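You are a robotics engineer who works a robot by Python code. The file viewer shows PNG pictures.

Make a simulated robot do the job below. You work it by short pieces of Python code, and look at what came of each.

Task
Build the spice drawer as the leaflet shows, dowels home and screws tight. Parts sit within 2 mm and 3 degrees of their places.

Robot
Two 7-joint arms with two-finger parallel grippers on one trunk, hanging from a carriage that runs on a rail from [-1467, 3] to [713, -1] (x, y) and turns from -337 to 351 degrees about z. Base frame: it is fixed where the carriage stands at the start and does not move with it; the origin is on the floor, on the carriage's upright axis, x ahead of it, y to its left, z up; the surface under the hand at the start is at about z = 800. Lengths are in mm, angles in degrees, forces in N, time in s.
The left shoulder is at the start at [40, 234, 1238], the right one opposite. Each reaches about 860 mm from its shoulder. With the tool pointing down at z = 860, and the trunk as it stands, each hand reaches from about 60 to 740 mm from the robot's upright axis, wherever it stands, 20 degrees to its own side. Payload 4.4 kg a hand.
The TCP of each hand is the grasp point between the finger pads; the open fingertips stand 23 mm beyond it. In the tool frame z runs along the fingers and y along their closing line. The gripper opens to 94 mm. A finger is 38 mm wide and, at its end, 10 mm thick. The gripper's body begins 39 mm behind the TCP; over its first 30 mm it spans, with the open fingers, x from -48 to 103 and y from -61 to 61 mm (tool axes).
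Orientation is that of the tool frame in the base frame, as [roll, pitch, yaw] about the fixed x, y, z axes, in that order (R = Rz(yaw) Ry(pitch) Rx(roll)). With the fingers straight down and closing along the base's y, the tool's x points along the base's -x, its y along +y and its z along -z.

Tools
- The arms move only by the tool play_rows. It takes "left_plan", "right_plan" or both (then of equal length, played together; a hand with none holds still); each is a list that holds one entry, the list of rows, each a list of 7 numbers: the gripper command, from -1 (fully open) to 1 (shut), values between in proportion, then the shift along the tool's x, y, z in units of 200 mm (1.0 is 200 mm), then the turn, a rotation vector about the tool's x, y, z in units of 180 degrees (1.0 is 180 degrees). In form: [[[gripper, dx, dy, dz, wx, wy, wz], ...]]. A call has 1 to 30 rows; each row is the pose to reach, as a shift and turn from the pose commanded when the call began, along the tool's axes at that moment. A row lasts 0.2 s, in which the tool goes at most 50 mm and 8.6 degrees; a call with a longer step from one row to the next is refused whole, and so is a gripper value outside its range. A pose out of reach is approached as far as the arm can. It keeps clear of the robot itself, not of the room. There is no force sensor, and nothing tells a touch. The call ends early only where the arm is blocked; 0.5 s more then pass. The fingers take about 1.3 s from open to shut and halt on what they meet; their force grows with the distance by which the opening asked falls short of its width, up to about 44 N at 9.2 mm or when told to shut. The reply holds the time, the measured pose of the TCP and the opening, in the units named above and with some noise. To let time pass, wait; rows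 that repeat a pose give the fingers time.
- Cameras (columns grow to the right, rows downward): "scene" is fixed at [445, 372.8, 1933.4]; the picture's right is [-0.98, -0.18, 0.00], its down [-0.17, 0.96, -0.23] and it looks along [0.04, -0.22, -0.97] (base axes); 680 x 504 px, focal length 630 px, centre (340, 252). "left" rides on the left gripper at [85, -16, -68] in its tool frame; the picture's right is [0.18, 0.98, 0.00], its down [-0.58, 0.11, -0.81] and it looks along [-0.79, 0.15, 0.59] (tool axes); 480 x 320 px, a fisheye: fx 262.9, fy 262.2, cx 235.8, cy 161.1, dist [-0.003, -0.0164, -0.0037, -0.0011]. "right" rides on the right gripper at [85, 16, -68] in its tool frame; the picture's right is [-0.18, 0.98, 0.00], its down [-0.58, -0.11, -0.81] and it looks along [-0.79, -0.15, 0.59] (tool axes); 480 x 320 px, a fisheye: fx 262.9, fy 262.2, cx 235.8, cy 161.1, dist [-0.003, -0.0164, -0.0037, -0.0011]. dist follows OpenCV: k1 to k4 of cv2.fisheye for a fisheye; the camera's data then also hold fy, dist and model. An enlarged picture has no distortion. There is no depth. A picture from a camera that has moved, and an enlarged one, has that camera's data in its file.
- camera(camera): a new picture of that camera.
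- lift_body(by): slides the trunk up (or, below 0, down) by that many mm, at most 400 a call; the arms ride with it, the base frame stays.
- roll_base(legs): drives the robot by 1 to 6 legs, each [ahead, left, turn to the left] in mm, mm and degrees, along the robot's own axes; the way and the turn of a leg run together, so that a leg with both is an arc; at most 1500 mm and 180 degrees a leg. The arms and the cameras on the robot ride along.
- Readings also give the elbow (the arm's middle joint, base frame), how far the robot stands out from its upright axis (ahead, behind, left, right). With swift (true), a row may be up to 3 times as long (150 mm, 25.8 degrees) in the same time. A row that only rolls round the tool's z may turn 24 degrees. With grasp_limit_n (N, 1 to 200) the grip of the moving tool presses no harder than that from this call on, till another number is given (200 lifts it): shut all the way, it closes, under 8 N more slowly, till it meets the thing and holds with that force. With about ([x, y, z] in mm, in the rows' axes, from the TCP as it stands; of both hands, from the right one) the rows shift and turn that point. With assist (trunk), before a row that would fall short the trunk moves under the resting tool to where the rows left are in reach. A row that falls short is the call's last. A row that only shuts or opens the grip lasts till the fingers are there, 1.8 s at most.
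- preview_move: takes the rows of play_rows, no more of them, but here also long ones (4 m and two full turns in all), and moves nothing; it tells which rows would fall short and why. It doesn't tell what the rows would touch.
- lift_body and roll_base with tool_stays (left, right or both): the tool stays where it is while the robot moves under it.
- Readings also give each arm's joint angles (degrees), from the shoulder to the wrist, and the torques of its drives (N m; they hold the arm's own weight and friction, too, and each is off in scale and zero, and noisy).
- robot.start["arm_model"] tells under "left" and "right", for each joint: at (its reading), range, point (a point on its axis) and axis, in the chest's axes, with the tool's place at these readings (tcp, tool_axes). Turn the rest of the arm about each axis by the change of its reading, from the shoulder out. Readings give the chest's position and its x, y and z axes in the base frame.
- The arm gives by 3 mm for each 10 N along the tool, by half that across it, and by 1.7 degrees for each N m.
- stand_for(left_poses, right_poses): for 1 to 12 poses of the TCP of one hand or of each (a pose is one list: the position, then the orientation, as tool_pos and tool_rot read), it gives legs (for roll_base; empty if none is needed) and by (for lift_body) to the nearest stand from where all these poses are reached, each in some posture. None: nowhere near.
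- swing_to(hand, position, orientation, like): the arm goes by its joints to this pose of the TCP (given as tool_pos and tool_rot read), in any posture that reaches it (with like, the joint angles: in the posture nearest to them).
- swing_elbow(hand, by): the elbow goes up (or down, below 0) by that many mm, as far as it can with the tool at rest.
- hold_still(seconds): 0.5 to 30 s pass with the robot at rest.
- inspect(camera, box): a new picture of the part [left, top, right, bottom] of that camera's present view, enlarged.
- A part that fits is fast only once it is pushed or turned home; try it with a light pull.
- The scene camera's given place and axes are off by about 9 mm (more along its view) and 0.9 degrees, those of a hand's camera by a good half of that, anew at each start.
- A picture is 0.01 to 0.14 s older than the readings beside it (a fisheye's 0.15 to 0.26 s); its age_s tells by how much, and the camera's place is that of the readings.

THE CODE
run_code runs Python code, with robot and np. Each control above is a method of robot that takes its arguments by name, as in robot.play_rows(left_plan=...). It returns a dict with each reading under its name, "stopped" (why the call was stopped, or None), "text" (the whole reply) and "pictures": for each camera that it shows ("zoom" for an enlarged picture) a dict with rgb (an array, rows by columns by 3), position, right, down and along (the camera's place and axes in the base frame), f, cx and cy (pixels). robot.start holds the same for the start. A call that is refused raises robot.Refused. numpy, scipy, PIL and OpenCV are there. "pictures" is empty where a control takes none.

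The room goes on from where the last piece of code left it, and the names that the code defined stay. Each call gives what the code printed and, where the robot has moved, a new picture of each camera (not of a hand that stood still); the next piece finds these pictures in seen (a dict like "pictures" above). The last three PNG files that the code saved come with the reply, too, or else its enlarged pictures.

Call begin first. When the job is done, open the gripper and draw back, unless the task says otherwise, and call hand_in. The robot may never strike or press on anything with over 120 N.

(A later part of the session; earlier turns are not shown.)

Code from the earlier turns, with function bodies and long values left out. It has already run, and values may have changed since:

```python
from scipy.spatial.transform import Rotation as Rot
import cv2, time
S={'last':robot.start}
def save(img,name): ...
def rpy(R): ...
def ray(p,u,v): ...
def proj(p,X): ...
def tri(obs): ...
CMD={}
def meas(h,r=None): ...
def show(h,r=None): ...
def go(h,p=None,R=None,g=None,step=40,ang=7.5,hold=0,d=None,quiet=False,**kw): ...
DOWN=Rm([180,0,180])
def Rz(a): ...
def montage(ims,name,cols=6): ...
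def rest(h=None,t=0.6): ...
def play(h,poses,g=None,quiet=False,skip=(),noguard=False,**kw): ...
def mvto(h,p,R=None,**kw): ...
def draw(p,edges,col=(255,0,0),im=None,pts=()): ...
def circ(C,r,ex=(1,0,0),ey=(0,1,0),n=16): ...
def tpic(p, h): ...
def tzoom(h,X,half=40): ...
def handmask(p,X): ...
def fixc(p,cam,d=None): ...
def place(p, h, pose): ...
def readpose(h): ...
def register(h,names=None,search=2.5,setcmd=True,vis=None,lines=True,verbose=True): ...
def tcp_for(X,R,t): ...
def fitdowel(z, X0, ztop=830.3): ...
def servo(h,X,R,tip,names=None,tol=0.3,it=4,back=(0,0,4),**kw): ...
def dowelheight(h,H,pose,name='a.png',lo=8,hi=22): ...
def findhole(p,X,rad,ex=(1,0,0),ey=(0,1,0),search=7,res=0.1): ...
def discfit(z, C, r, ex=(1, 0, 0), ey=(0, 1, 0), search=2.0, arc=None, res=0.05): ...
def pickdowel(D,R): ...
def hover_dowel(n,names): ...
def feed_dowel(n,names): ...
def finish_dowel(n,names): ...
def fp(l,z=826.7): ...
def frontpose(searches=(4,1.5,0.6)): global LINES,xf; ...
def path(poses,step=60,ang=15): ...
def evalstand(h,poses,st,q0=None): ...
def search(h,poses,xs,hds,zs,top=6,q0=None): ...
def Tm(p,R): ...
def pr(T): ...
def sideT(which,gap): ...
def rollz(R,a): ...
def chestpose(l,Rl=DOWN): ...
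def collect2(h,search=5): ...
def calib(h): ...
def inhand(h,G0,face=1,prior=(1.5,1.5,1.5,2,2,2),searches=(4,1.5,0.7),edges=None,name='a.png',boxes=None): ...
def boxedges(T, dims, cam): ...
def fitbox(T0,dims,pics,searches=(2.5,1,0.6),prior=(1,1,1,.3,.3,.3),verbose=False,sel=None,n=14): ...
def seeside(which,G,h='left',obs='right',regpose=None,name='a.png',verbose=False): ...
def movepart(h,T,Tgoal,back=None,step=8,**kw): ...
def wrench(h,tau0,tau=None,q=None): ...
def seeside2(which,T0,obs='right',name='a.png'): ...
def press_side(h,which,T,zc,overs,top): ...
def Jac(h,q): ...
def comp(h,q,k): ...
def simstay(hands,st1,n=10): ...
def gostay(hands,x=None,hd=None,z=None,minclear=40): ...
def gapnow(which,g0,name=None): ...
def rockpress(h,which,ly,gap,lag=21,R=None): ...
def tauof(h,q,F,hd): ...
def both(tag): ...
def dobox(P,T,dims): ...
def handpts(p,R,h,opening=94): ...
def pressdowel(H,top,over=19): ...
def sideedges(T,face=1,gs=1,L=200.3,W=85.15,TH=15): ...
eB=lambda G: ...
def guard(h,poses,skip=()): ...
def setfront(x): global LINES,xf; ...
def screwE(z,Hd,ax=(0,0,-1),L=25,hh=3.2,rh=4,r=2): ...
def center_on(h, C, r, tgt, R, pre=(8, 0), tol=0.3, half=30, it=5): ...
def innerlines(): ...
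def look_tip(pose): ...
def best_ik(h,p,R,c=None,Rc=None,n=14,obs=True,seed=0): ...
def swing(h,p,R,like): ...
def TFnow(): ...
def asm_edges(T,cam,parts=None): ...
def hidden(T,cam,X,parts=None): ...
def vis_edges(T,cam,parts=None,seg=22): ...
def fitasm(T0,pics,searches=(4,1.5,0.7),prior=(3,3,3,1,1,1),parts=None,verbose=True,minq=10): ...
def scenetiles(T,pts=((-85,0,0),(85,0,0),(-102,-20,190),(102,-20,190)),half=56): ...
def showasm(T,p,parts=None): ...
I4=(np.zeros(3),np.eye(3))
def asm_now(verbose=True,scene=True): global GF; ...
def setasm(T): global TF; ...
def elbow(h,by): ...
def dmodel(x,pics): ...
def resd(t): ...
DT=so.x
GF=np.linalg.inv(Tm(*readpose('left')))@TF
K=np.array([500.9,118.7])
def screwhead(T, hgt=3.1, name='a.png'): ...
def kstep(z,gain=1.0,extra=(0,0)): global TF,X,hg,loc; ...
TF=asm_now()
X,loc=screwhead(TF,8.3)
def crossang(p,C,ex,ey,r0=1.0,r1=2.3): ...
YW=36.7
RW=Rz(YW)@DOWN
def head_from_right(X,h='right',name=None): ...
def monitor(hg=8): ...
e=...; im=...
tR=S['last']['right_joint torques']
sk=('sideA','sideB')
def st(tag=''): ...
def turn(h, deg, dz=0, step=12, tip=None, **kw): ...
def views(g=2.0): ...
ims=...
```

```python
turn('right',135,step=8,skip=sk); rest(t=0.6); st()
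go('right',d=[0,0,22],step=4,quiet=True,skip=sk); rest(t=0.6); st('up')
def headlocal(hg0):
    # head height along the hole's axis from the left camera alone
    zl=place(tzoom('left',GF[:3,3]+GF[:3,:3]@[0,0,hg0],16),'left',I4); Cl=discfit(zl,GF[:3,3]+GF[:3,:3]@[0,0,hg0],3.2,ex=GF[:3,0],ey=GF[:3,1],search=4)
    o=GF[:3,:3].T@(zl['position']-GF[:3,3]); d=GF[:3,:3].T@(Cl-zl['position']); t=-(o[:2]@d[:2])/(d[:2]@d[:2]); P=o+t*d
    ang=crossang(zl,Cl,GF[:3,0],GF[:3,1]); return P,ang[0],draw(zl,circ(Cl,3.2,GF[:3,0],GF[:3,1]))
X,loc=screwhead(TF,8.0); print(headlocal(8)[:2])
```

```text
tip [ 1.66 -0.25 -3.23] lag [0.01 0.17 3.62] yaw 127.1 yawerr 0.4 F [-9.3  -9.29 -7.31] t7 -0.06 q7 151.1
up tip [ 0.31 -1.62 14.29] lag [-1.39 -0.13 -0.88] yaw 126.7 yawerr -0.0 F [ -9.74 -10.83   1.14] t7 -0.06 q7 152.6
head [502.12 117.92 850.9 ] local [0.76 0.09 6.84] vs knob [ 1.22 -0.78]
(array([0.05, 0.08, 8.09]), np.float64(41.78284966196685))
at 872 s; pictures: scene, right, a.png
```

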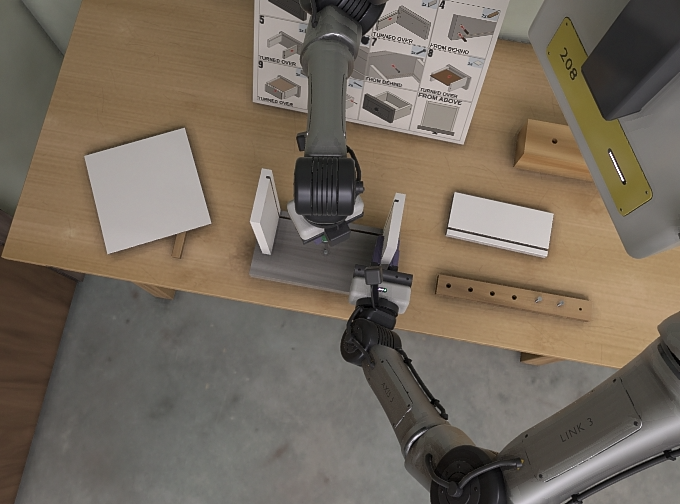

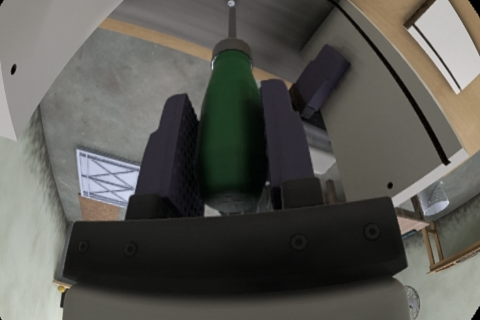

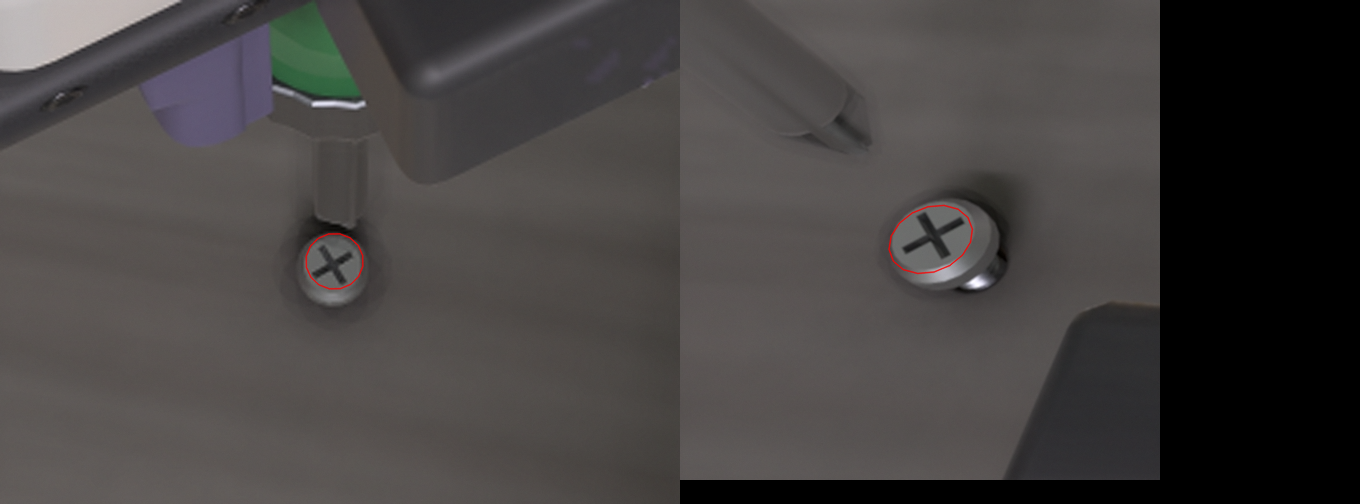

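```python
YAWC=-233.3
def yawnow(h='right'):
    return YAWC
def stroke(pre=8,yend=-240,ymax=105,verbose=True,seg=None):
    global YAWC,X,loc,TF,HG,tR
    P,ang,im=headlocal(HG); ang+=rpy(TF[:3,:3])[2]
    y0=ang+90*np.floor((ymax-ang)/90)
    turn('right',-(y0-YAWC),step=8.4,skip=sk); YAWC=y0; rest(t=0.4)
    for k in range(3):
        e,im2,z,C=head_from_right(X); CMD['right']=(CMD['right'][0],Rz(y0)@DOWN@Rot.from_matrix((Rz(y0)@DOWN).T@CMD['right'][1]).as_matrix())
        if k and np.linalg.norm(e[:2])<0.7: break
        if k==0: CMD['right']=(CMD['right'][0],readpose('right')[1])
        p0,R0=CMD['right']; Rn=Rz(y0)@DOWN
        go('right',p0+R0@DT+np.array([-e[0],-e[1],7+k-e[2]])-Rn@DT,Rn,step=6,quiet=True,skip=sk); rest(t=0.4)
    tR=S['last']['right_joint torques']
    go('right',d=[-e[0]*.7,-e[1]*.7,-2.5-pre-e[2]],step=2.5,quiet=True,skip=sk); rest(t=0.4); z0=meas('right')[0][2]+0
    if verbose: st('in')
    tot=y0-yend; n=seg or 1; log=[]
    for k in range(n):
        turn('right',tot/n,step=8,skip=sk); YAWC-=tot/n; rest(t=0.4); log.append(S['last']['right_joint torques'][6])
        if verbose: st('turn')
    vw=views()
    go('right',d=[0,0,2.5+pre+11],step=5,quiet=True,skip=sk); rest(t=0.4)
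    TF=asm_now(verbose=False); X,loc=screwhead(TF,HG,name=None); P,ang,im=headlocal(HG); HG=float(np.clip((P[2]+loc[2])/2,3,10)); print('height',P,'cross',round(ang),'asm',TF[:3,3],rpy(TF[:3,:3]))
    return vw+[np.clip(im[110:350,110:350]*2.0,0,255).astype(np.uint8)]
HG=8.0; TF=asm_now(); X,loc=screwhead(TF,8.0,None)
ims=stroke()+stroke(); montage(ims,'a.png')
```

```text
asm [502.18 118.43 844.58] [ 0.17 -0.71 -0.23]
head [502.11 118.76 852.83] local [0.03 0.35 8.25] vs knob [1.21 0.06]
Traceback (most recent call last):
  File "code117", line 28, in <module>
    ims=stroke()+stroke(); montage(ims,'a.png')
        ~~~~~~^^
  File "code117", line 9, in stroke
    turn('right',-(y0-YAWC),step=8.4,skip=sk); YAWC=y0; rest(t=0.4)
                                                        ~~~~^^^^^^^
  File "code12", line 68, in rest
    r=robot.hold_still(seconds=t); S['last']=r
Refused: 0.4 is not a number from 0.5 to 30
at 880 s; pictures: scene, right, 3145_zoom.png, 3146_zoom.png, 3147_zoom.png
```

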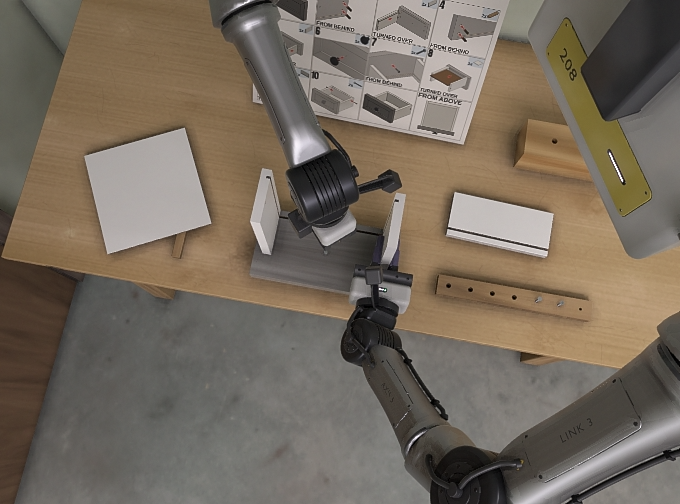

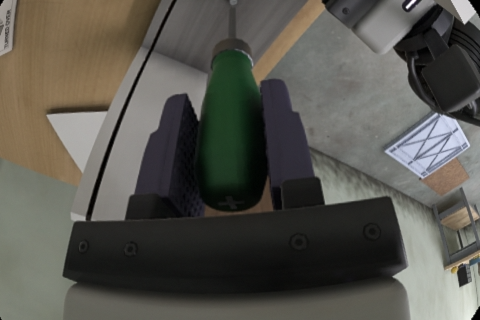

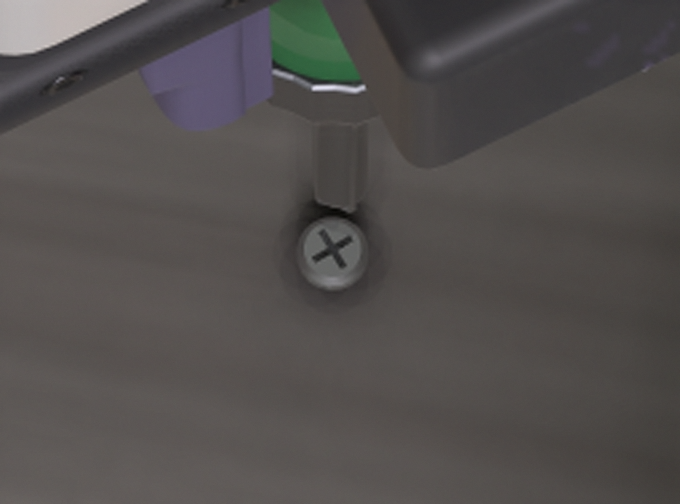

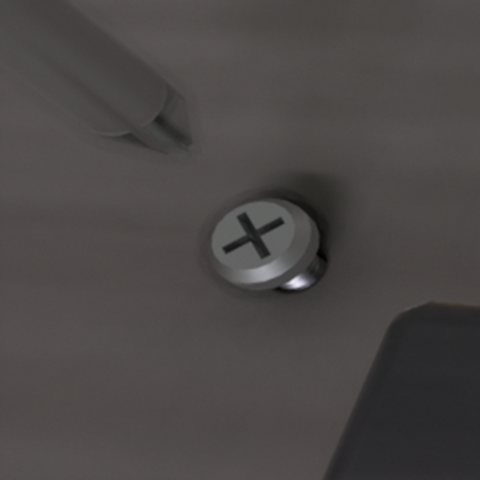

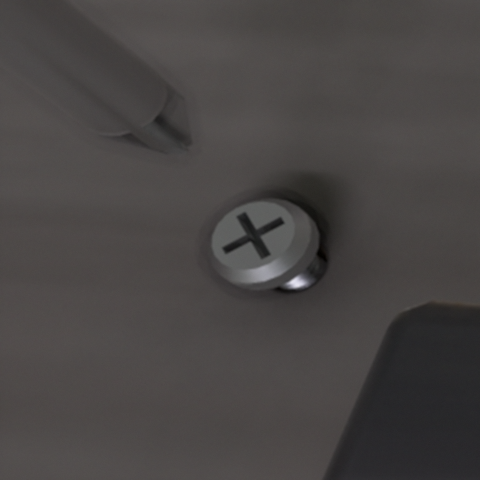

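```python
def rest(h=None,t=0.6):
    r=robot.hold_still(seconds=max(t,0.5)); S['last']=r
    if h: show(h)
    return r
_turn=turn
def turn(h,deg,**kw):
    if abs(deg)>1: return _turn(h,deg,**kw)
ims=stroke()+stroke(); montage(ims,'a.png')
```

```text
in tip [ 1.14  0.11 -3.11] lag [0.73 0.8  7.65] yaw 41.8 yawerr -0.1 F [ -0.31   1.57 -17.45] t7 -0.02 q7 -96.9
turn tip [ 3.03 -0.43 -2.52] lag [2.62 0.33 8.25] yaw 119.8 yawerr -0.2 F [ -8.52  -8.59 -12.96] t7 -0.1 q7 157.7
head [502.07 119.23 852.5 ] local [-0.16  0.43  7.85] vs knob [1.17 0.53]
height [0.11 0.16 7.32] cross 35 asm [502.33 118.83 844.65] [ 0.23 -0.69 -0.17]
in tip [ 1.11 -0.5  -4.32] lag [0.51 0.63 5.96] yaw 34.6 yawerr 0.3 F [  1.57  -0.33 -15.22] t7 -0.05 q7 -89.9
turn tip [ 2.01  0.02 -4.62] lag [0.7  0.67 5.66] yaw 120.2 yawerr 0.2 F [ -9.85 -11.43 -11.46] t7 -0.01 q7 155.3
head [502.18 119.36 851.82] local [-0.05  0.54  7.21] vs knob [1.28 0.66]
height [0.2  0.3  6.73] cross 35 asm [502.31 118.85 844.61] [ 0.26 -0.69 -0.16]
at 917 s; pictures: scene, right, a.png
```

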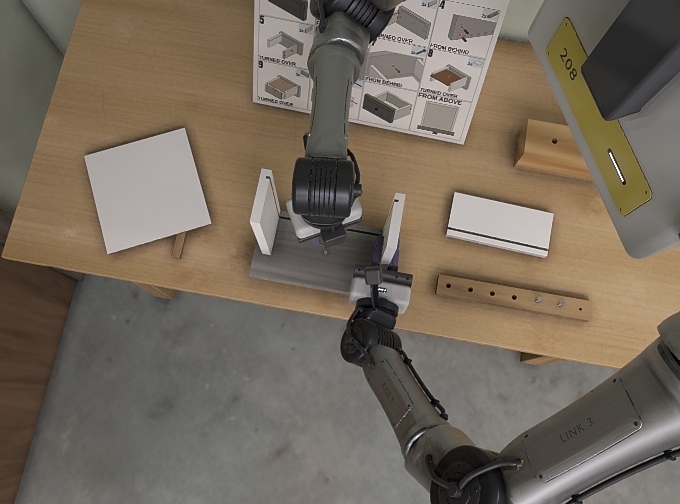

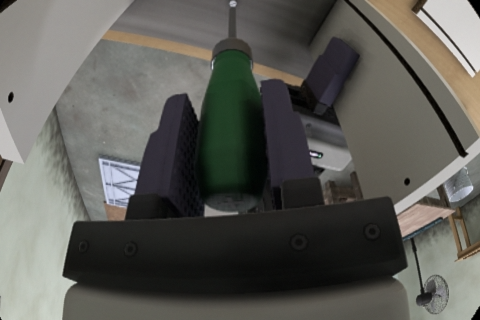

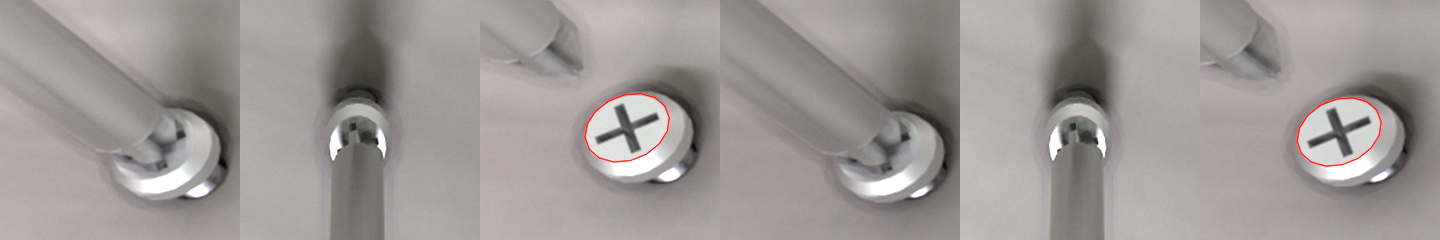

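```python
ims=[]
for k in range(5):
    v=stroke(verbose=False); ims+=[v[0],v[2]]; print('t7',S['last']['right_joint torques'][6])
    if HG<4.0: break
montage(ims[0::2]+ims[1::2],'a.png',cols=5)
```

```text
head [502.19 119.89 851.66] local [-0.11  0.86  7.  ] vs knob [1.29 1.19]
height [0.32 0.49 6.07] cross 35 asm [502.39 119.06 844.66] [ 0.3  -0.69 -0.13]
t7 -0.09
head [502.22 119.72 850.89] local [0.04 0.95 6.28] vs knob [1.32 1.02]
height [0.43 0.65 5.52] cross 35 asm [502.25 118.79 844.61] [ 0.27 -0.7  -0.18]
t7 -0.04
head [502.73 120.59 849.83] local [0.49 1.6  5.17] vs knob [1.83 1.89]
height [0.52 0.79 5.  ] cross 35 asm [502.3  119.02 844.64] [ 0.34 -0.67 -0.13]
t7 -0.02
head [502.62 120.31 849.88] local [0.42 1.35 5.25] vs knob [1.72 1.61]
height [0.73 1.13 4.73] cross 35 asm [502.26 118.99 844.61] [ 0.31 -0.66 -0.14]
t7 -0.04
head [502.74 120.27 849.3 ] local [0.69 1.35 4.74] vs knob [1.84 1.57]
height [0.76 1.18 4.48] cross 35 asm [502.1  118.94 844.55] [ 0.3  -0.63 -0.15]
t7 -0.06
at 1028 s; pictures: scene, a.png
```

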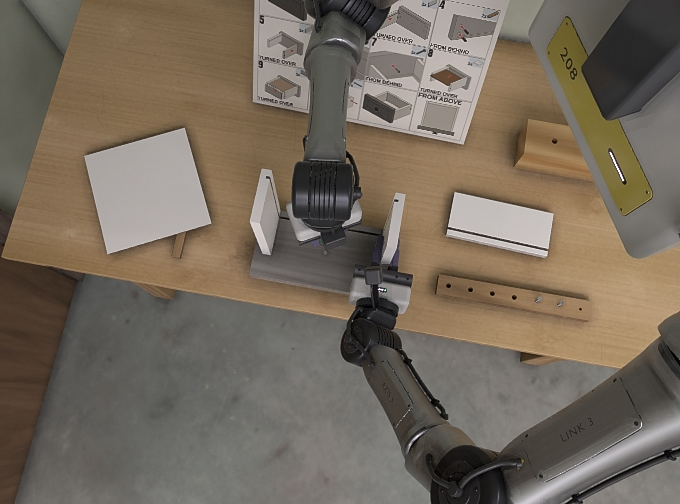

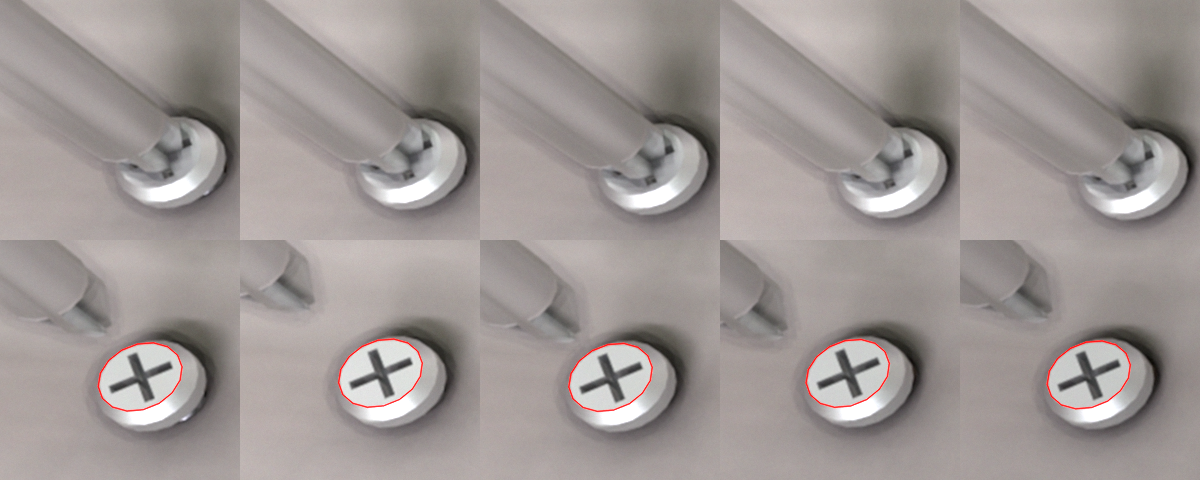

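```python
import inspect as _i
ims=stroke(seg=5)
montage(ims,'a.png')
```

```text
in tip [ 2.92  1.05 -5.61] lag [2.32 1.26 8.01] yaw 35.2 yawerr 0.2 F [  0.87   0.59 -16.46] t7 -0.04 q7 -91.3
turn tip [ 2.63  2.1  -6.72] lag [2.06 2.17 6.91] yaw -19.5 yawerr 0.5 F [  0.01  -1.56 -14.87] t7 -0.06 q7 -40.8
turn tip [ 1.58  2.01 -6.03] lag [0.83 1.87 7.61] yaw -74.9 yawerr 0.1 F [ -1.25  -5.14 -11.58] t7 -0.06 q7 10.1
turn tip [ 2.37  1.03 -7.34] lag [2.22 1.67 6.31] yaw -129.7 yawerr 0.3 F [ -3.24  -6.28 -13.63] t7 -0.03 q7 59.7
turn tip [ 2.2   2.68 -7.43] lag [1.13 1.77 6.21] yaw 175.3 yawerr 0.3 F [ -5.87  -8.78 -11.14] t7 -0.06 q7 107.8
turn tip [ 2.72  1.44 -7.53] lag [1.69 0.62 6.11] yaw 120.5 yawerr 0.5 F [ -8.83 -10.01 -13.76] t7 -0.07 q7 156.4
head [502.85 120.27 848.93] local [0.74 1.35 4.35] vs knob [1.95 1.57]
height [0.78 1.2  4.17] cross 35 asm [502.15 118.95 844.56] [ 0.33 -0.66 -0.15]
at 1052 s; pictures: scene, a.png
```

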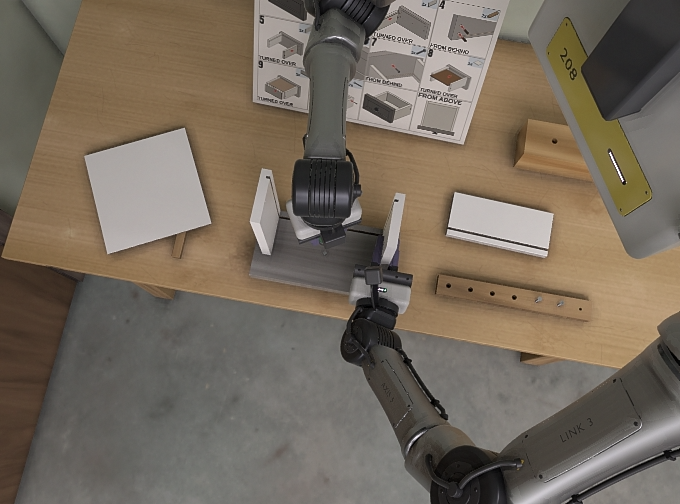

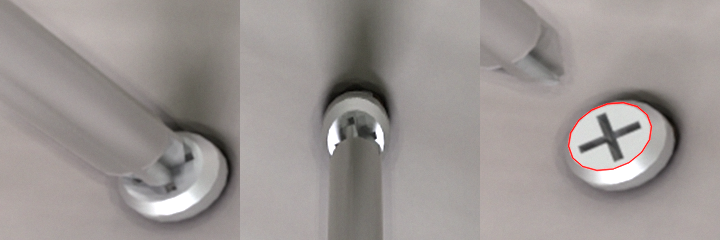

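```python
ims=stroke(seg=5,yend=-225,ymax=125)
montage(ims,'a.png')
```

```text
in tip [ 3.69  1.92 -8.13] lag [2.43 2.41 6.41] yaw 35.3 yawerr 0.2 F [  0.38   0.48 -15.73] t7 -0.02 q7 -91.0
turn tip [ 2.72  0.61 -7.91] lag [2.56 1.01 6.61] yaw -16.7 yawerr 0.2 F [  0.46  -1.16 -14.59] t7 -0.06 q7 -43.2
turn tip [ 1.21  2.05 -6.53] lag [0.75 2.92 8.01] yaw -68.9 yawerr 0.0 F [ -2.39  -3.02 -14.26] t7 -0.05 q7 5.0
turn tip [ 2.29  1.07 -8.12] lag [2.14 0.86 6.41] yaw -121.0 yawerr -0.0 F [ -2.59  -5.68 -13.01] t7 -0.06 q7 52.1
turn tip [ 2.98  2.72 -8.13] lag [2.56 3.44 6.41] yaw -172.9 yawerr 0.1 F [ -4.13  -6.43 -13.55] t7 -0.02 q7 98.4
turn tip [ 2.84  1.92 -6.74] lag [2.66 2.16 7.81] yaw 134.9 yawerr -0.1 F [ -5.84  -6.89 -13.91] t7 -0.05 q7 144.8
head [503.18 120.06 848.19] local [1.05 1.29 3.59] vs knob [2.28 1.36]
height [0.85 1.31 3.98] cross -40 asm [502.16 118.79 844.58] [ 0.32 -0.66 -0.18]
at 1076 s; pictures: scene, right, a.png
```

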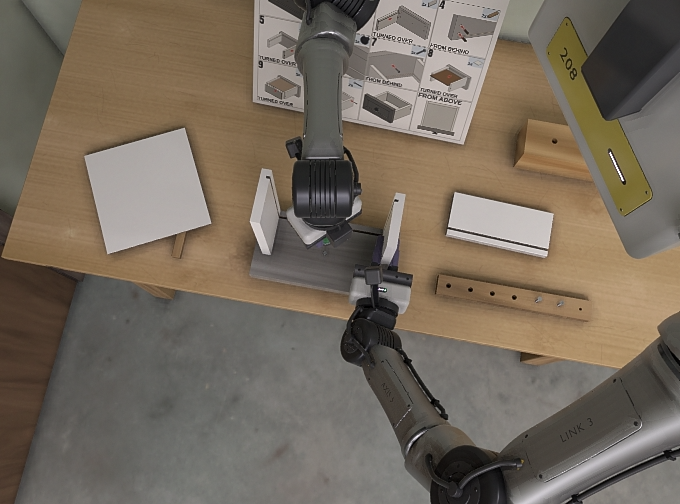

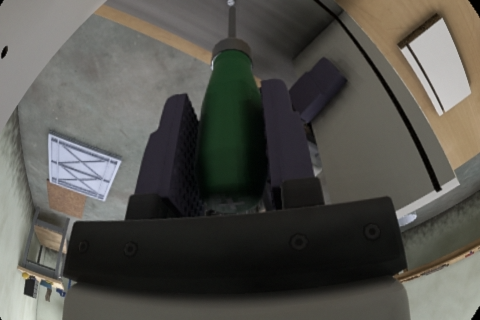

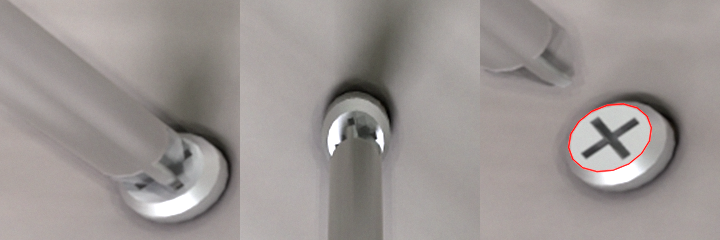

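```python
ims=stroke(seg=6,pre=11,yend=-240,ymax=100)
montage(ims,'a.png')
```

```text
in tip [ 3.31 -3.35 -6.81] lag [1.73 1.89 8.84] yaw 49.6 yawerr 0.0 F [  1.9    1.63 -20.39] t7 -0.01 q7 -104.3
turn tip [ 3.32 -2.12 -5.81] lag [2.36 2.36 9.84] yaw 1.6 yawerr 0.3 F [  2.     1.   -22.26] t7 -0.03 q7 -60.1
turn tip [ 1.54 -1.6  -6.5 ] lag [0.65 1.69 9.14] yaw -46.5 yawerr 0.4 F [  0.76  -1.95 -18.16] t7 0.01 q7 -15.8
turn tip [ 2.3  -0.66 -5.08] lag [ 2.72  2.09 10.54] yaw -94.8 yawerr 0.4 F [  0.46  -4.53 -17.65] t7 -0.03 q7 28.2
turn tip [ 1.27  1.46 -5.58] lag [ 1.7   2.72 10.04] yaw -142.9 yawerr 0.6 F [ -0.23  -6.06 -20.34] t7 -0.05 q7 71.3
turn tip [ 2.11  3.16 -6.51] lag [1.13 4.07 9.14] yaw 168.5 yawerr 0.2 F [ -4.22  -9.63 -17.49] t7 -0.01 q7 114.1
turn tip [ 4.24  1.24 -7.73] lag [1.98 3.26 7.94] yaw 120.3 yawerr 0.3 F [ -8.9  -11.51 -17.93] t7 -0.07 q7 154.0
head [503.2  119.68 847.93] local [1.06 1.16 3.02] vs knob [2.3  0.98]
height [0.82 1.27 3.55] cross 34 asm [502.17 118.54 844.89] [ 0.23 -0.66 -0.2 ]
at 1105 s; pictures: scene, right, a.png
```

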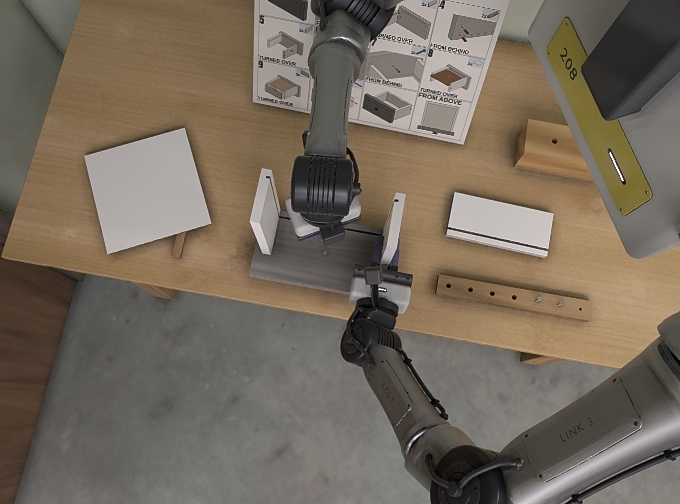

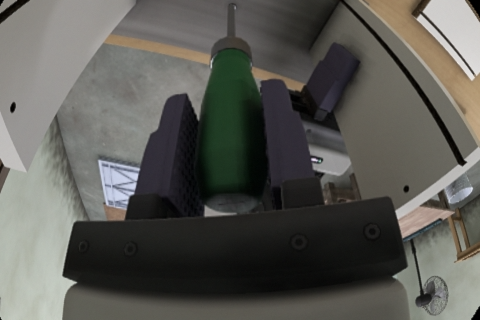

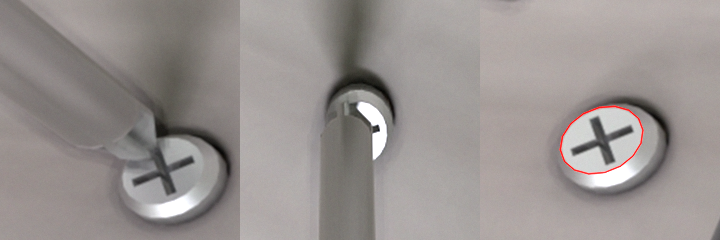

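```python
z=place(tzoom('right',DT+[0,0,0],22),'right',I4)
im=draw(z,[[DT+[0,0,-20],DT]] if False else circ(DT,1.0))
zl=monitor(hg=4)
montage([np.clip(im*1.8,0,255).astype(np.uint8),np.clip(zl['rgb']*2.,0,255).astype(np.uint8)],'a.png')
```

```text
at 1105 s; pictures: a.png
```

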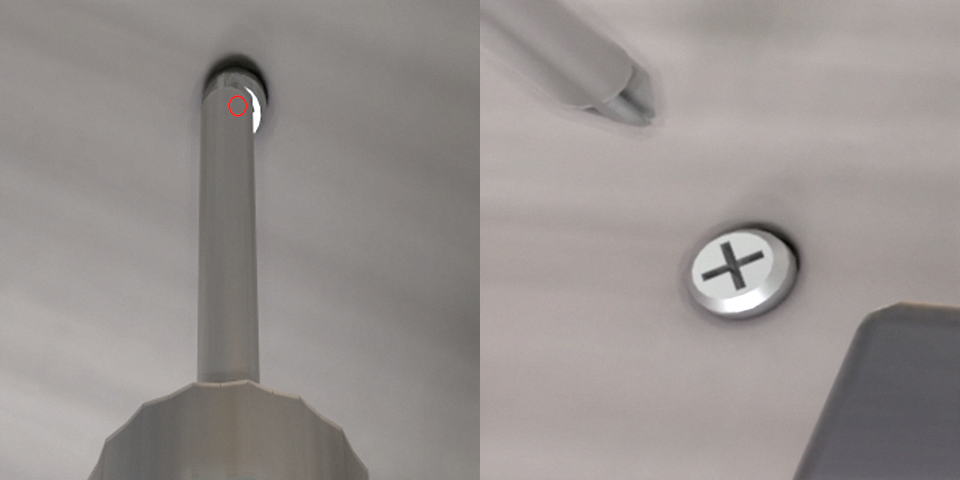

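```python
zr=tzoom('right',DT,10); 
zl=monitor(hg=12)
Pl=readpose('left'); Pr=readpose('right')
montage([np.clip(zr['rgb']*1.8,0,255).astype(np.uint8),np.clip(zl['rgb']*1.8,0,255).astype(np.uint8)],'a.png')
zrt=place(zr,'right',I4); print(proj(zrt,DT), zr['rgb'].shape)
```

```text
[237.65 210.97] (480, 480, 3)
at 1105 s; pictures: a.png
```

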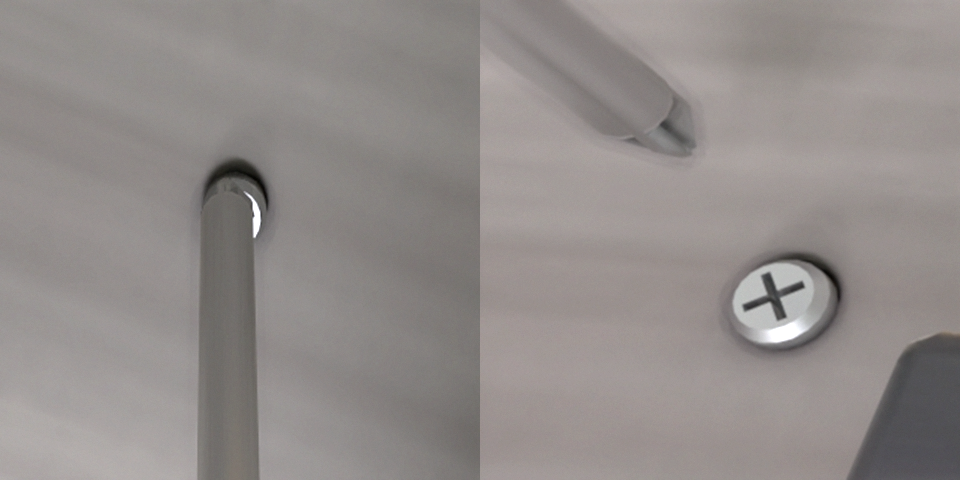

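```python
Tl=TF@np.linalg.inv(GF)
for nm,PL in (('read',Pl),('asm',pr(Tl))):
    a=place(zr,'right',Pr); b=place(zl,'left',PL)
    Xt,e=tri([(a,228.5,177),(b,212,152)]); print(nm,Xt,e,Pr[1].T@(Xt-Pr[0]))
d=ray(zrt,228.5,177); o=zrt['position']; print('at z168.2',o+d*(168.2-o[2])/d[2], 'at z166',o+d*(166-o[2])/d[2])
# screw head seen by both
a=place(zr,'right',Pr); print(proj(a,X), X)
z2=place(tzoom('right',[2,0,60],70),'right',I4)
im=draw(z2,circ([0,0,0],15.45)+circ([1,0,84],7))
save(np.clip(z2['rgb']*1.8,0,255).astype(np.uint8),'a.png')
```

```text
read [507.35 111.57 858.4 ] [array([-0.4,  0.3]), array([ 0.7, -0.3])] [  4.42  -1.01 171.65]
asm [507.48 111.28 859.38] [array([-0.8,  0.5]), array([ 1.3, -0.6])] [  4.73  -0.98 170.67]
at z168.2 [  5.6   -0.68 168.2 ] at z166 [  6.34  -0.51 166.  ]
[239.89 227.98] [503.2  119.68 847.93]
at 1105 s; pictures: a.png
```

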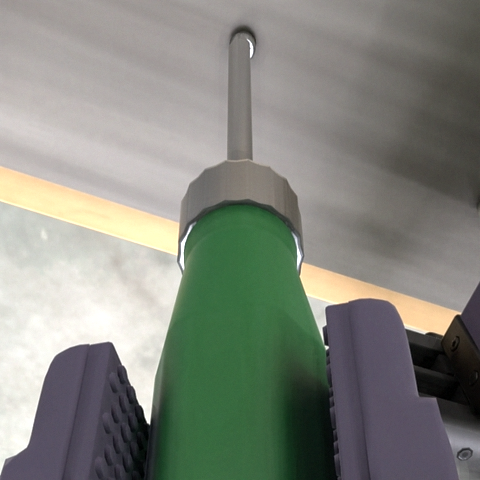

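```python
DT=np.array([5.2,-0.75,169.0])
def tipfit(zlen=None,h='right',show=None):
    # the bit's end in the hand camera, from the shaft's outline
    pass
HG=3.3
P,ang,im=headlocal(HG); ang+=rpy(TF[:3,:3])[2]; y0=ang+90*np.floor((100-ang)/90); print(P,ang,y0)
turn('right',-(y0-YAWC),step=8.4,skip=sk); YAWC=y0; rest(t=0.5)
ims=[]
for k in range(3):
    e,im2,z,C=head_from_right(X); print(e,C-X); ims.append(np.clip(im2[80:320,120:360]*1.8,0,255).astype(np.uint8))
    if k and np.linalg.norm(e[:2])<0.7: break
    if k==0: CMD['right']=(CMD['right'][0],readpose('right')[1])
    p0,R0=CMD['right']; Rn=Rz(y0)@DOWN
    go('right',p0+R0@DT+np.array([-e[0],-e[1],9+k-e[2]])-Rn@DT,Rn,step=6,quiet=True,skip=sk); rest(t=0.5)
ims+=views()
montage(ims,'a.png')
```

```text
[0.79 1.22 3.51] 33.79502432432226 33.79502432432226
[ 2.92 -6.82 13.3 ] [-0.25 -1.2   0.  ]
[ 0.3  -0.04  9.45] [-0.7  -1.15  0.  ]
at 1114 s; pictures: scene, right, a.png
```

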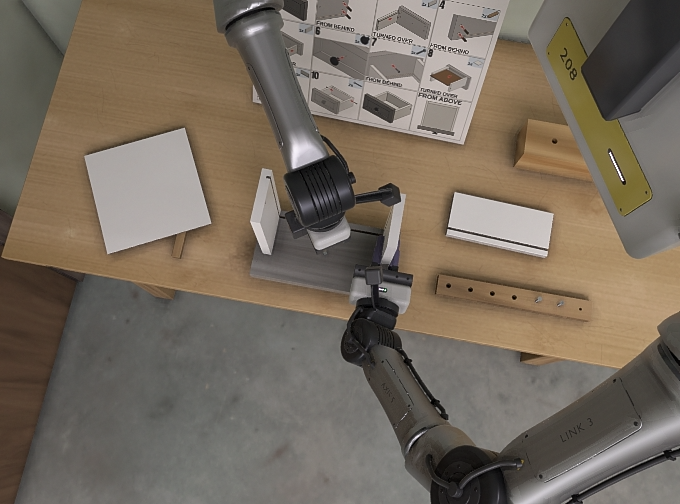

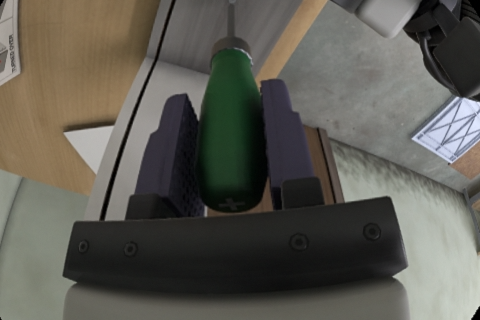

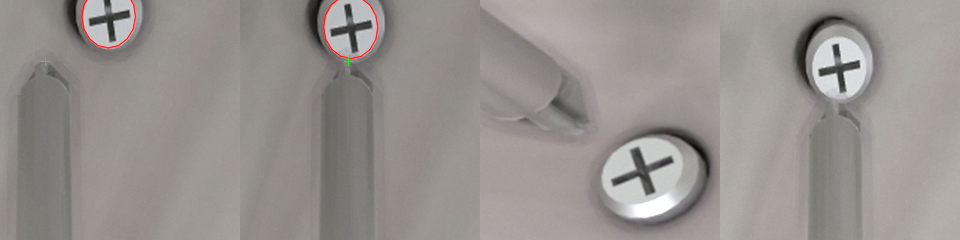

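```python
tR=S['last']['right_joint torques']
go('right',d=[-e[0]*.7,-e[1]*.7,-2.5-9-e[2]],step=2.5,quiet=True,skip=sk); rest(t=0.5); st('in')
ims=views()
for k in range(4):
    turn('right',35,step=7,skip=sk); YAWC-=35; rest(t=0.5); st('turn'); ims+=views()
montage([np.vstack(ims[i:i+2]) for i in range(0,len(ims),2)],'a.png')
```

```text
in tip [  1.21   0.94 -10.56] lag [1.08 1.47 6.6 ] yaw 33.7 yawerr -0.1 F [  1.87   0.37 -18.05] t7 -0.02 q7 -91.2
turn tip [ 1.57 -0.04 -8.99] lag [0.46 0.74 8.2 ] yaw -1.0 yawerr 0.2 F [ -0.71  -0.8  -14.23] t7 -0.03 q7 -58.9
turn tip [ 2.44  0.32 -9.68] lag [2.44 1.25 7.5 ] yaw -35.9 yawerr 0.3 F [ -0.57  -2.57 -13.65] t7 -0.02 q7 -27.1
turn tip [ 2.73  2.02 -8.61] lag [1.99 2.66 8.6 ] yaw -70.9 yawerr 0.3 F [ -0.69  -2.59 -14.64] t7 -0.04 q7 5.7
turn tip [  2.01   0.49 -10.3 ] lag [1.21 0.29 6.9 ] yaw -105.8 yawerr 0.4 F [ -1.93  -4.04 -13.48] t7 0.06 q7 37.7
at 1125 s; pictures: scene, right, a.png
```

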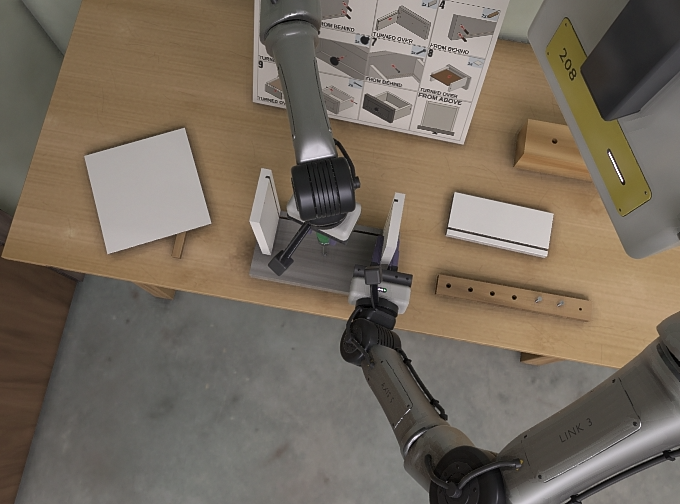

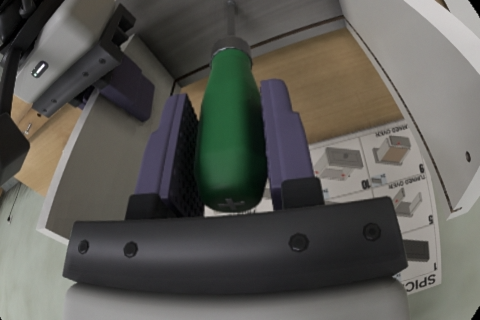

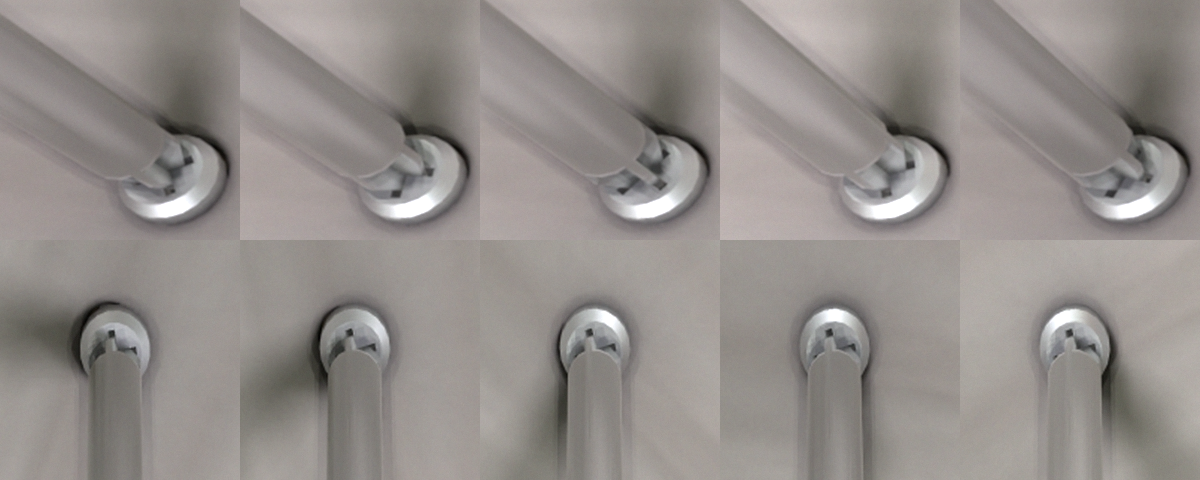

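```python
ims=[]
for k in range(5):
    turn('right',22,step=5.5,skip=sk); YAWC-=22; rest(t=0.5); st('turn'); ims+=views()
    if S['last']['right_joint torques'][6]>0.5: break
montage([np.vstack(ims[i:i+2]) for i in range(0,len(ims),2)],'a.png')
```

```text
turn tip [ 1.97  1.2  -9.72] lag [1.51 1.33 7.5 ] yaw -127.4 yawerr 0.8 F [ -2.83  -5.65 -13.64] t7 0.12 q7 57.0
turn tip [ 2.79  0.8  -9.71] lag [2.12 0.52 7.5 ] yaw -149.4 yawerr 0.8 F [ -3.41  -5.82 -14.18] t7 0.08 q7 76.5
turn tip [ 2.82  2.74 -9.9 ] lag [1.63 3.13 7.3 ] yaw -171.4 yawerr 0.8 F [ -5.27  -6.93 -13.79] t7 0.18 q7 95.7
turn tip [  1.65   1.9  -10.01] lag [0.8  1.63 7.2 ] yaw 166.7 yawerr 0.9 F [ -5.66  -6.6  -14.35] t7 0.25 q7 114.7
turn tip [ 3.25  1.65 -9.8 ] lag [2.42 1.92 7.4 ] yaw 145.0 yawerr 1.2 F [ -7.46  -7.36 -13.67] t7 0.28 q7 134.8
at 1133 s; pictures: scene, right, a.png
```

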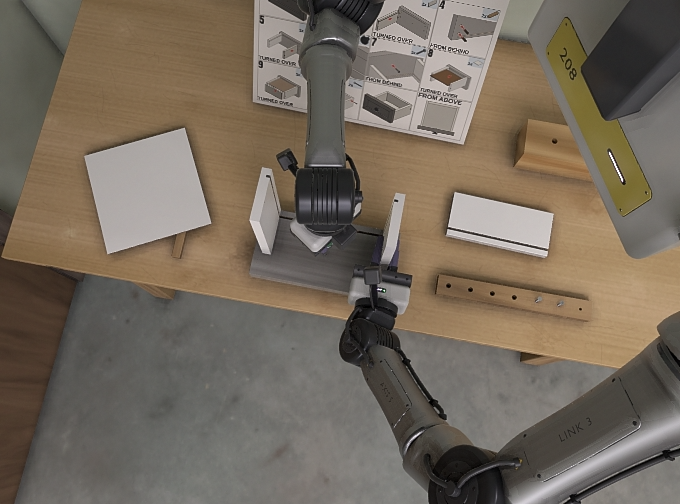

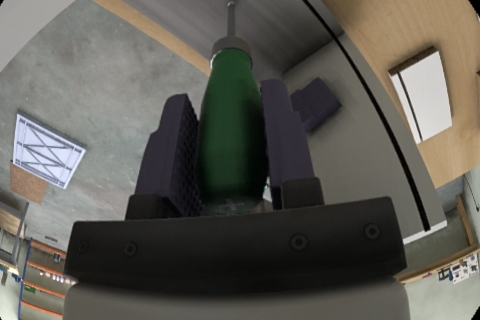

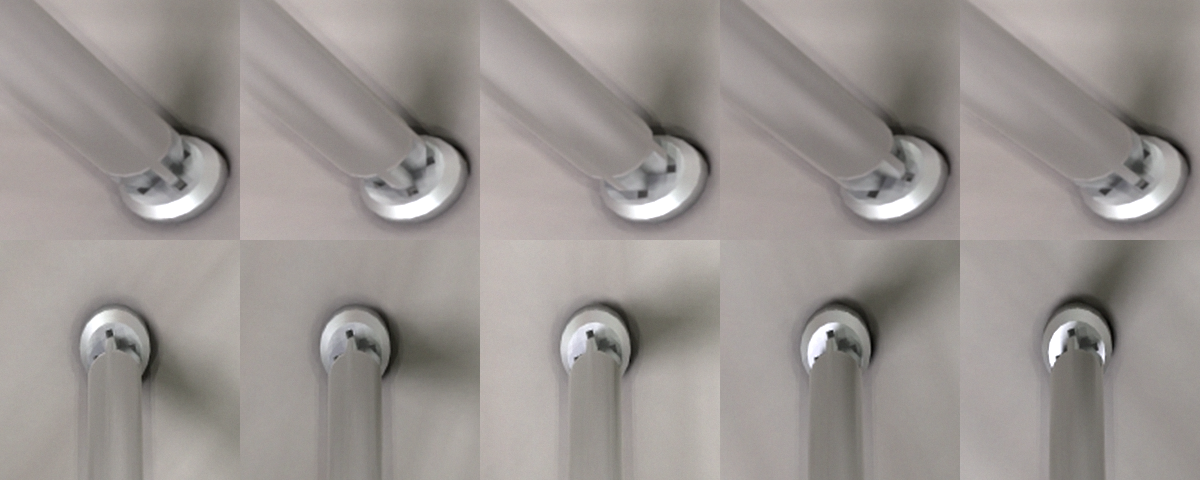

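```python
ims=[]
go('right',d=[0,0,-3],step=2,quiet=True,skip=sk); rest(t=0.5); st('press')
for k in range(2):
    turn('right',13,step=4.4,skip=sk); YAWC-=13; rest(t=0.5); st('turn'); ims+=views()
montage([np.vstack(ims[i:i+2]) for i in range(0,len(ims),2)],'a.png')
print(YAWC)
```

```text
press tip [ 1.91  2.22 -9.11] lag [ 1.32  2.32 11.1 ] yaw 145.0 yawerr 1.2 F [ -5.62  -8.05 -19.75] t7 0.24 q7 134.8
turn tip [  2.66   2.68 -10.81] lag [1.64 2.24 9.4 ] yaw 132.3 yawerr 1.5 F [ -7.4   -7.54 -19.84] t7 0.26 q7 145.2
turn tip [  2.6    3.95 -10.03] lag [ 1.97  2.73 10.2 ] yaw 119.0 yawerr 1.2 F [ -7.68  -7.98 -19.75] t7 0.32 q7 156.1
-242.20497567567773
at 1137 s; pictures: scene, right, a.png
```

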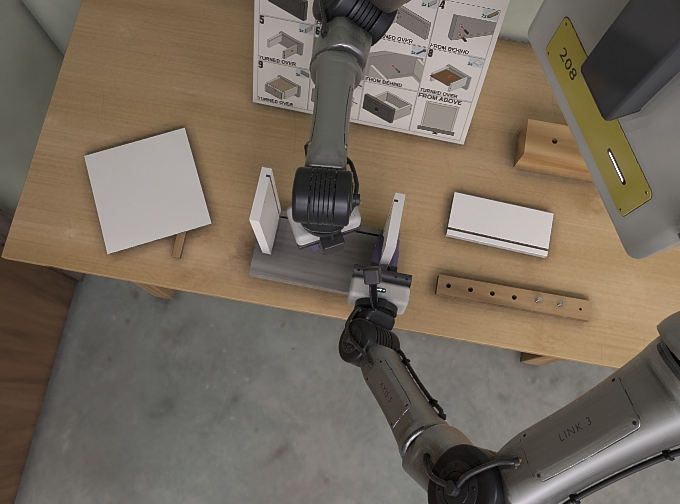

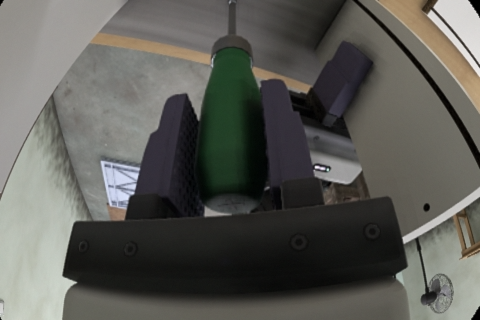

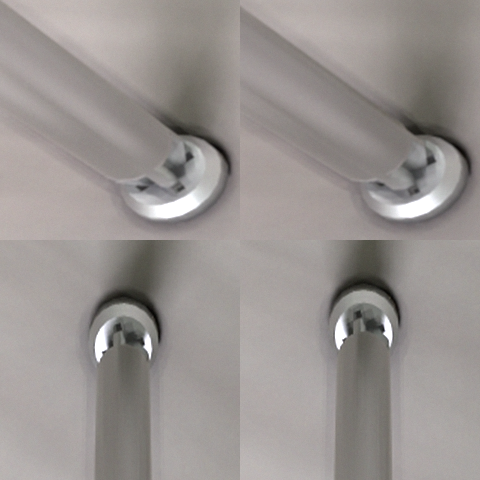

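```python
turn('right',-2.5,step=3,skip=sk); YAWC+=2.5
go('right',d=[0,0,2.5+12+11],step=5,quiet=True,skip=sk); rest(t=0.5)
TF=asm_now(); X,loc=screwhead(TF,HG,name=None)
def hover(ymax=100):
    global YAWC,e
    P,ang,im=headlocal(HG); ang+=rpy(TF[:3,:3])[2]; y0=ang+90*np.floor((ymax-ang)/90); print(P,ang,y0)
    turn('right',-(y0-YAWC),step=8.4,skip=sk); YAWC=y0; rest(t=0.5)
    ims=[]
    for k in range(3):
        e,im2,z,C=head_from_right(X); print(e,C-X); ims.append(np.clip(im2[40:280,120:360]*1.8,0,255).astype(np.uint8))
        if k and np.linalg.norm(e[:2])<0.7: break
        if k==0: CMD['right']=(CMD['right'][0],readpose('right')[1])
        p0,R0=CMD['right']; Rn=Rz(y0)@DOWN
        go('right',p0+R0@DT+np.array([-e[0],-e[1],9+k-e[2]])-Rn@DT,Rn,step=6,quiet=True,skip=sk); rest(t=0.5)
    return ims+views()
montage(hover(),'a.png')
```

```text
asm [501.55 118.39 844.52] [ 0.33 -0.52 -0.3 ]
head [502.47 119.64 847.57] local [0.94 1.28 3.03] vs knob [1.57 0.94]
[0.84 1.3  3.31] 37.2066857766271 37.2066857766271
[-0.25 -0.11 10.4 ] [ 1.05 -0.9   0.  ]
[1.54 1.66 9.12] [-1.65 -2.    0.  ]
[0.18 0.24 9.95] [-0.9 -1.9  0. ]
at 1150 s; pictures: scene, right, a.png
```

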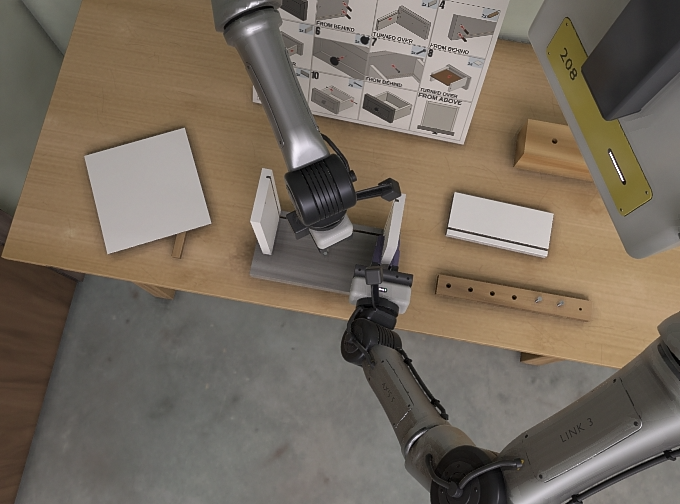

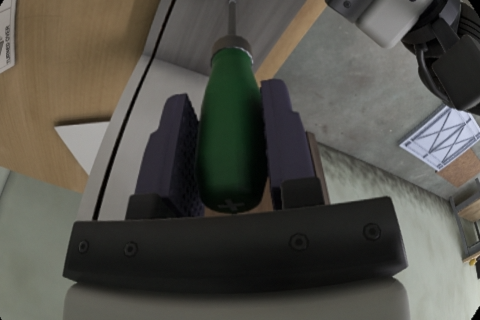

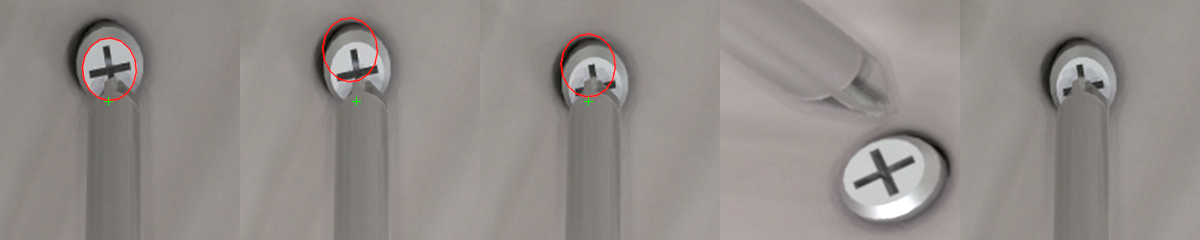

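```python
zr=tzoom('right',DT,20); zl=monitor(hg=8); Pl=readpose('left'); Pr=readpose('right')
def up2(im,box,g=1.8,s=2): 
    l,t,r,b=box; return cv2.resize(np.clip(im[t:b,l:r]*g,0,255).astype(np.uint8),None,fx=s,fy=s,interpolation=cv2.INTER_CUBIC)
montage([up2(zr['rgb'],(120,100,360,340)),up2(zl['rgb'],(120,100,360,340))],'a.png')
```

```text
at 1150 s; pictures: a.png
```

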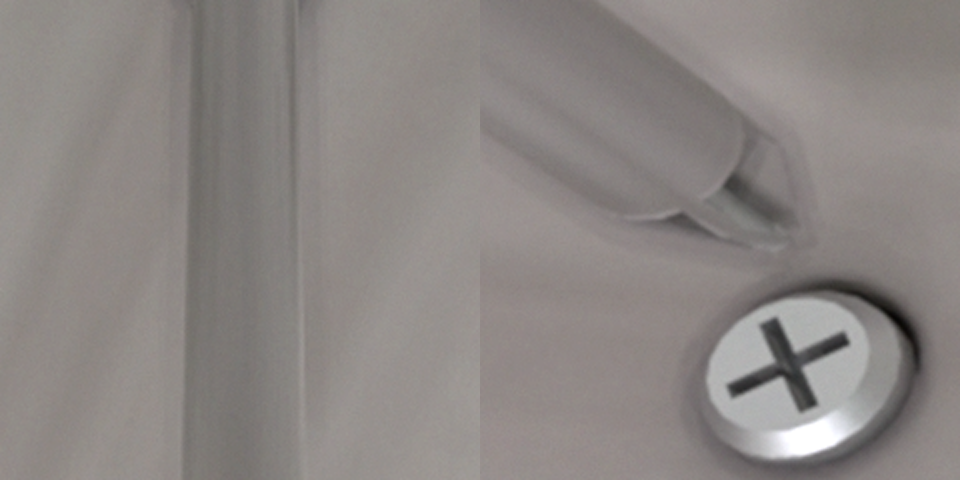

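```python
montage([up2(zr['rgb'],(120,0,360,240)),up2(zl['rgb'],(120,100,360,340))],'a.png'); print(proj(place(zr,'right',I4),DT))
```

```text
[236.71  89.84]
at 1150 s; pictures: a.png
```

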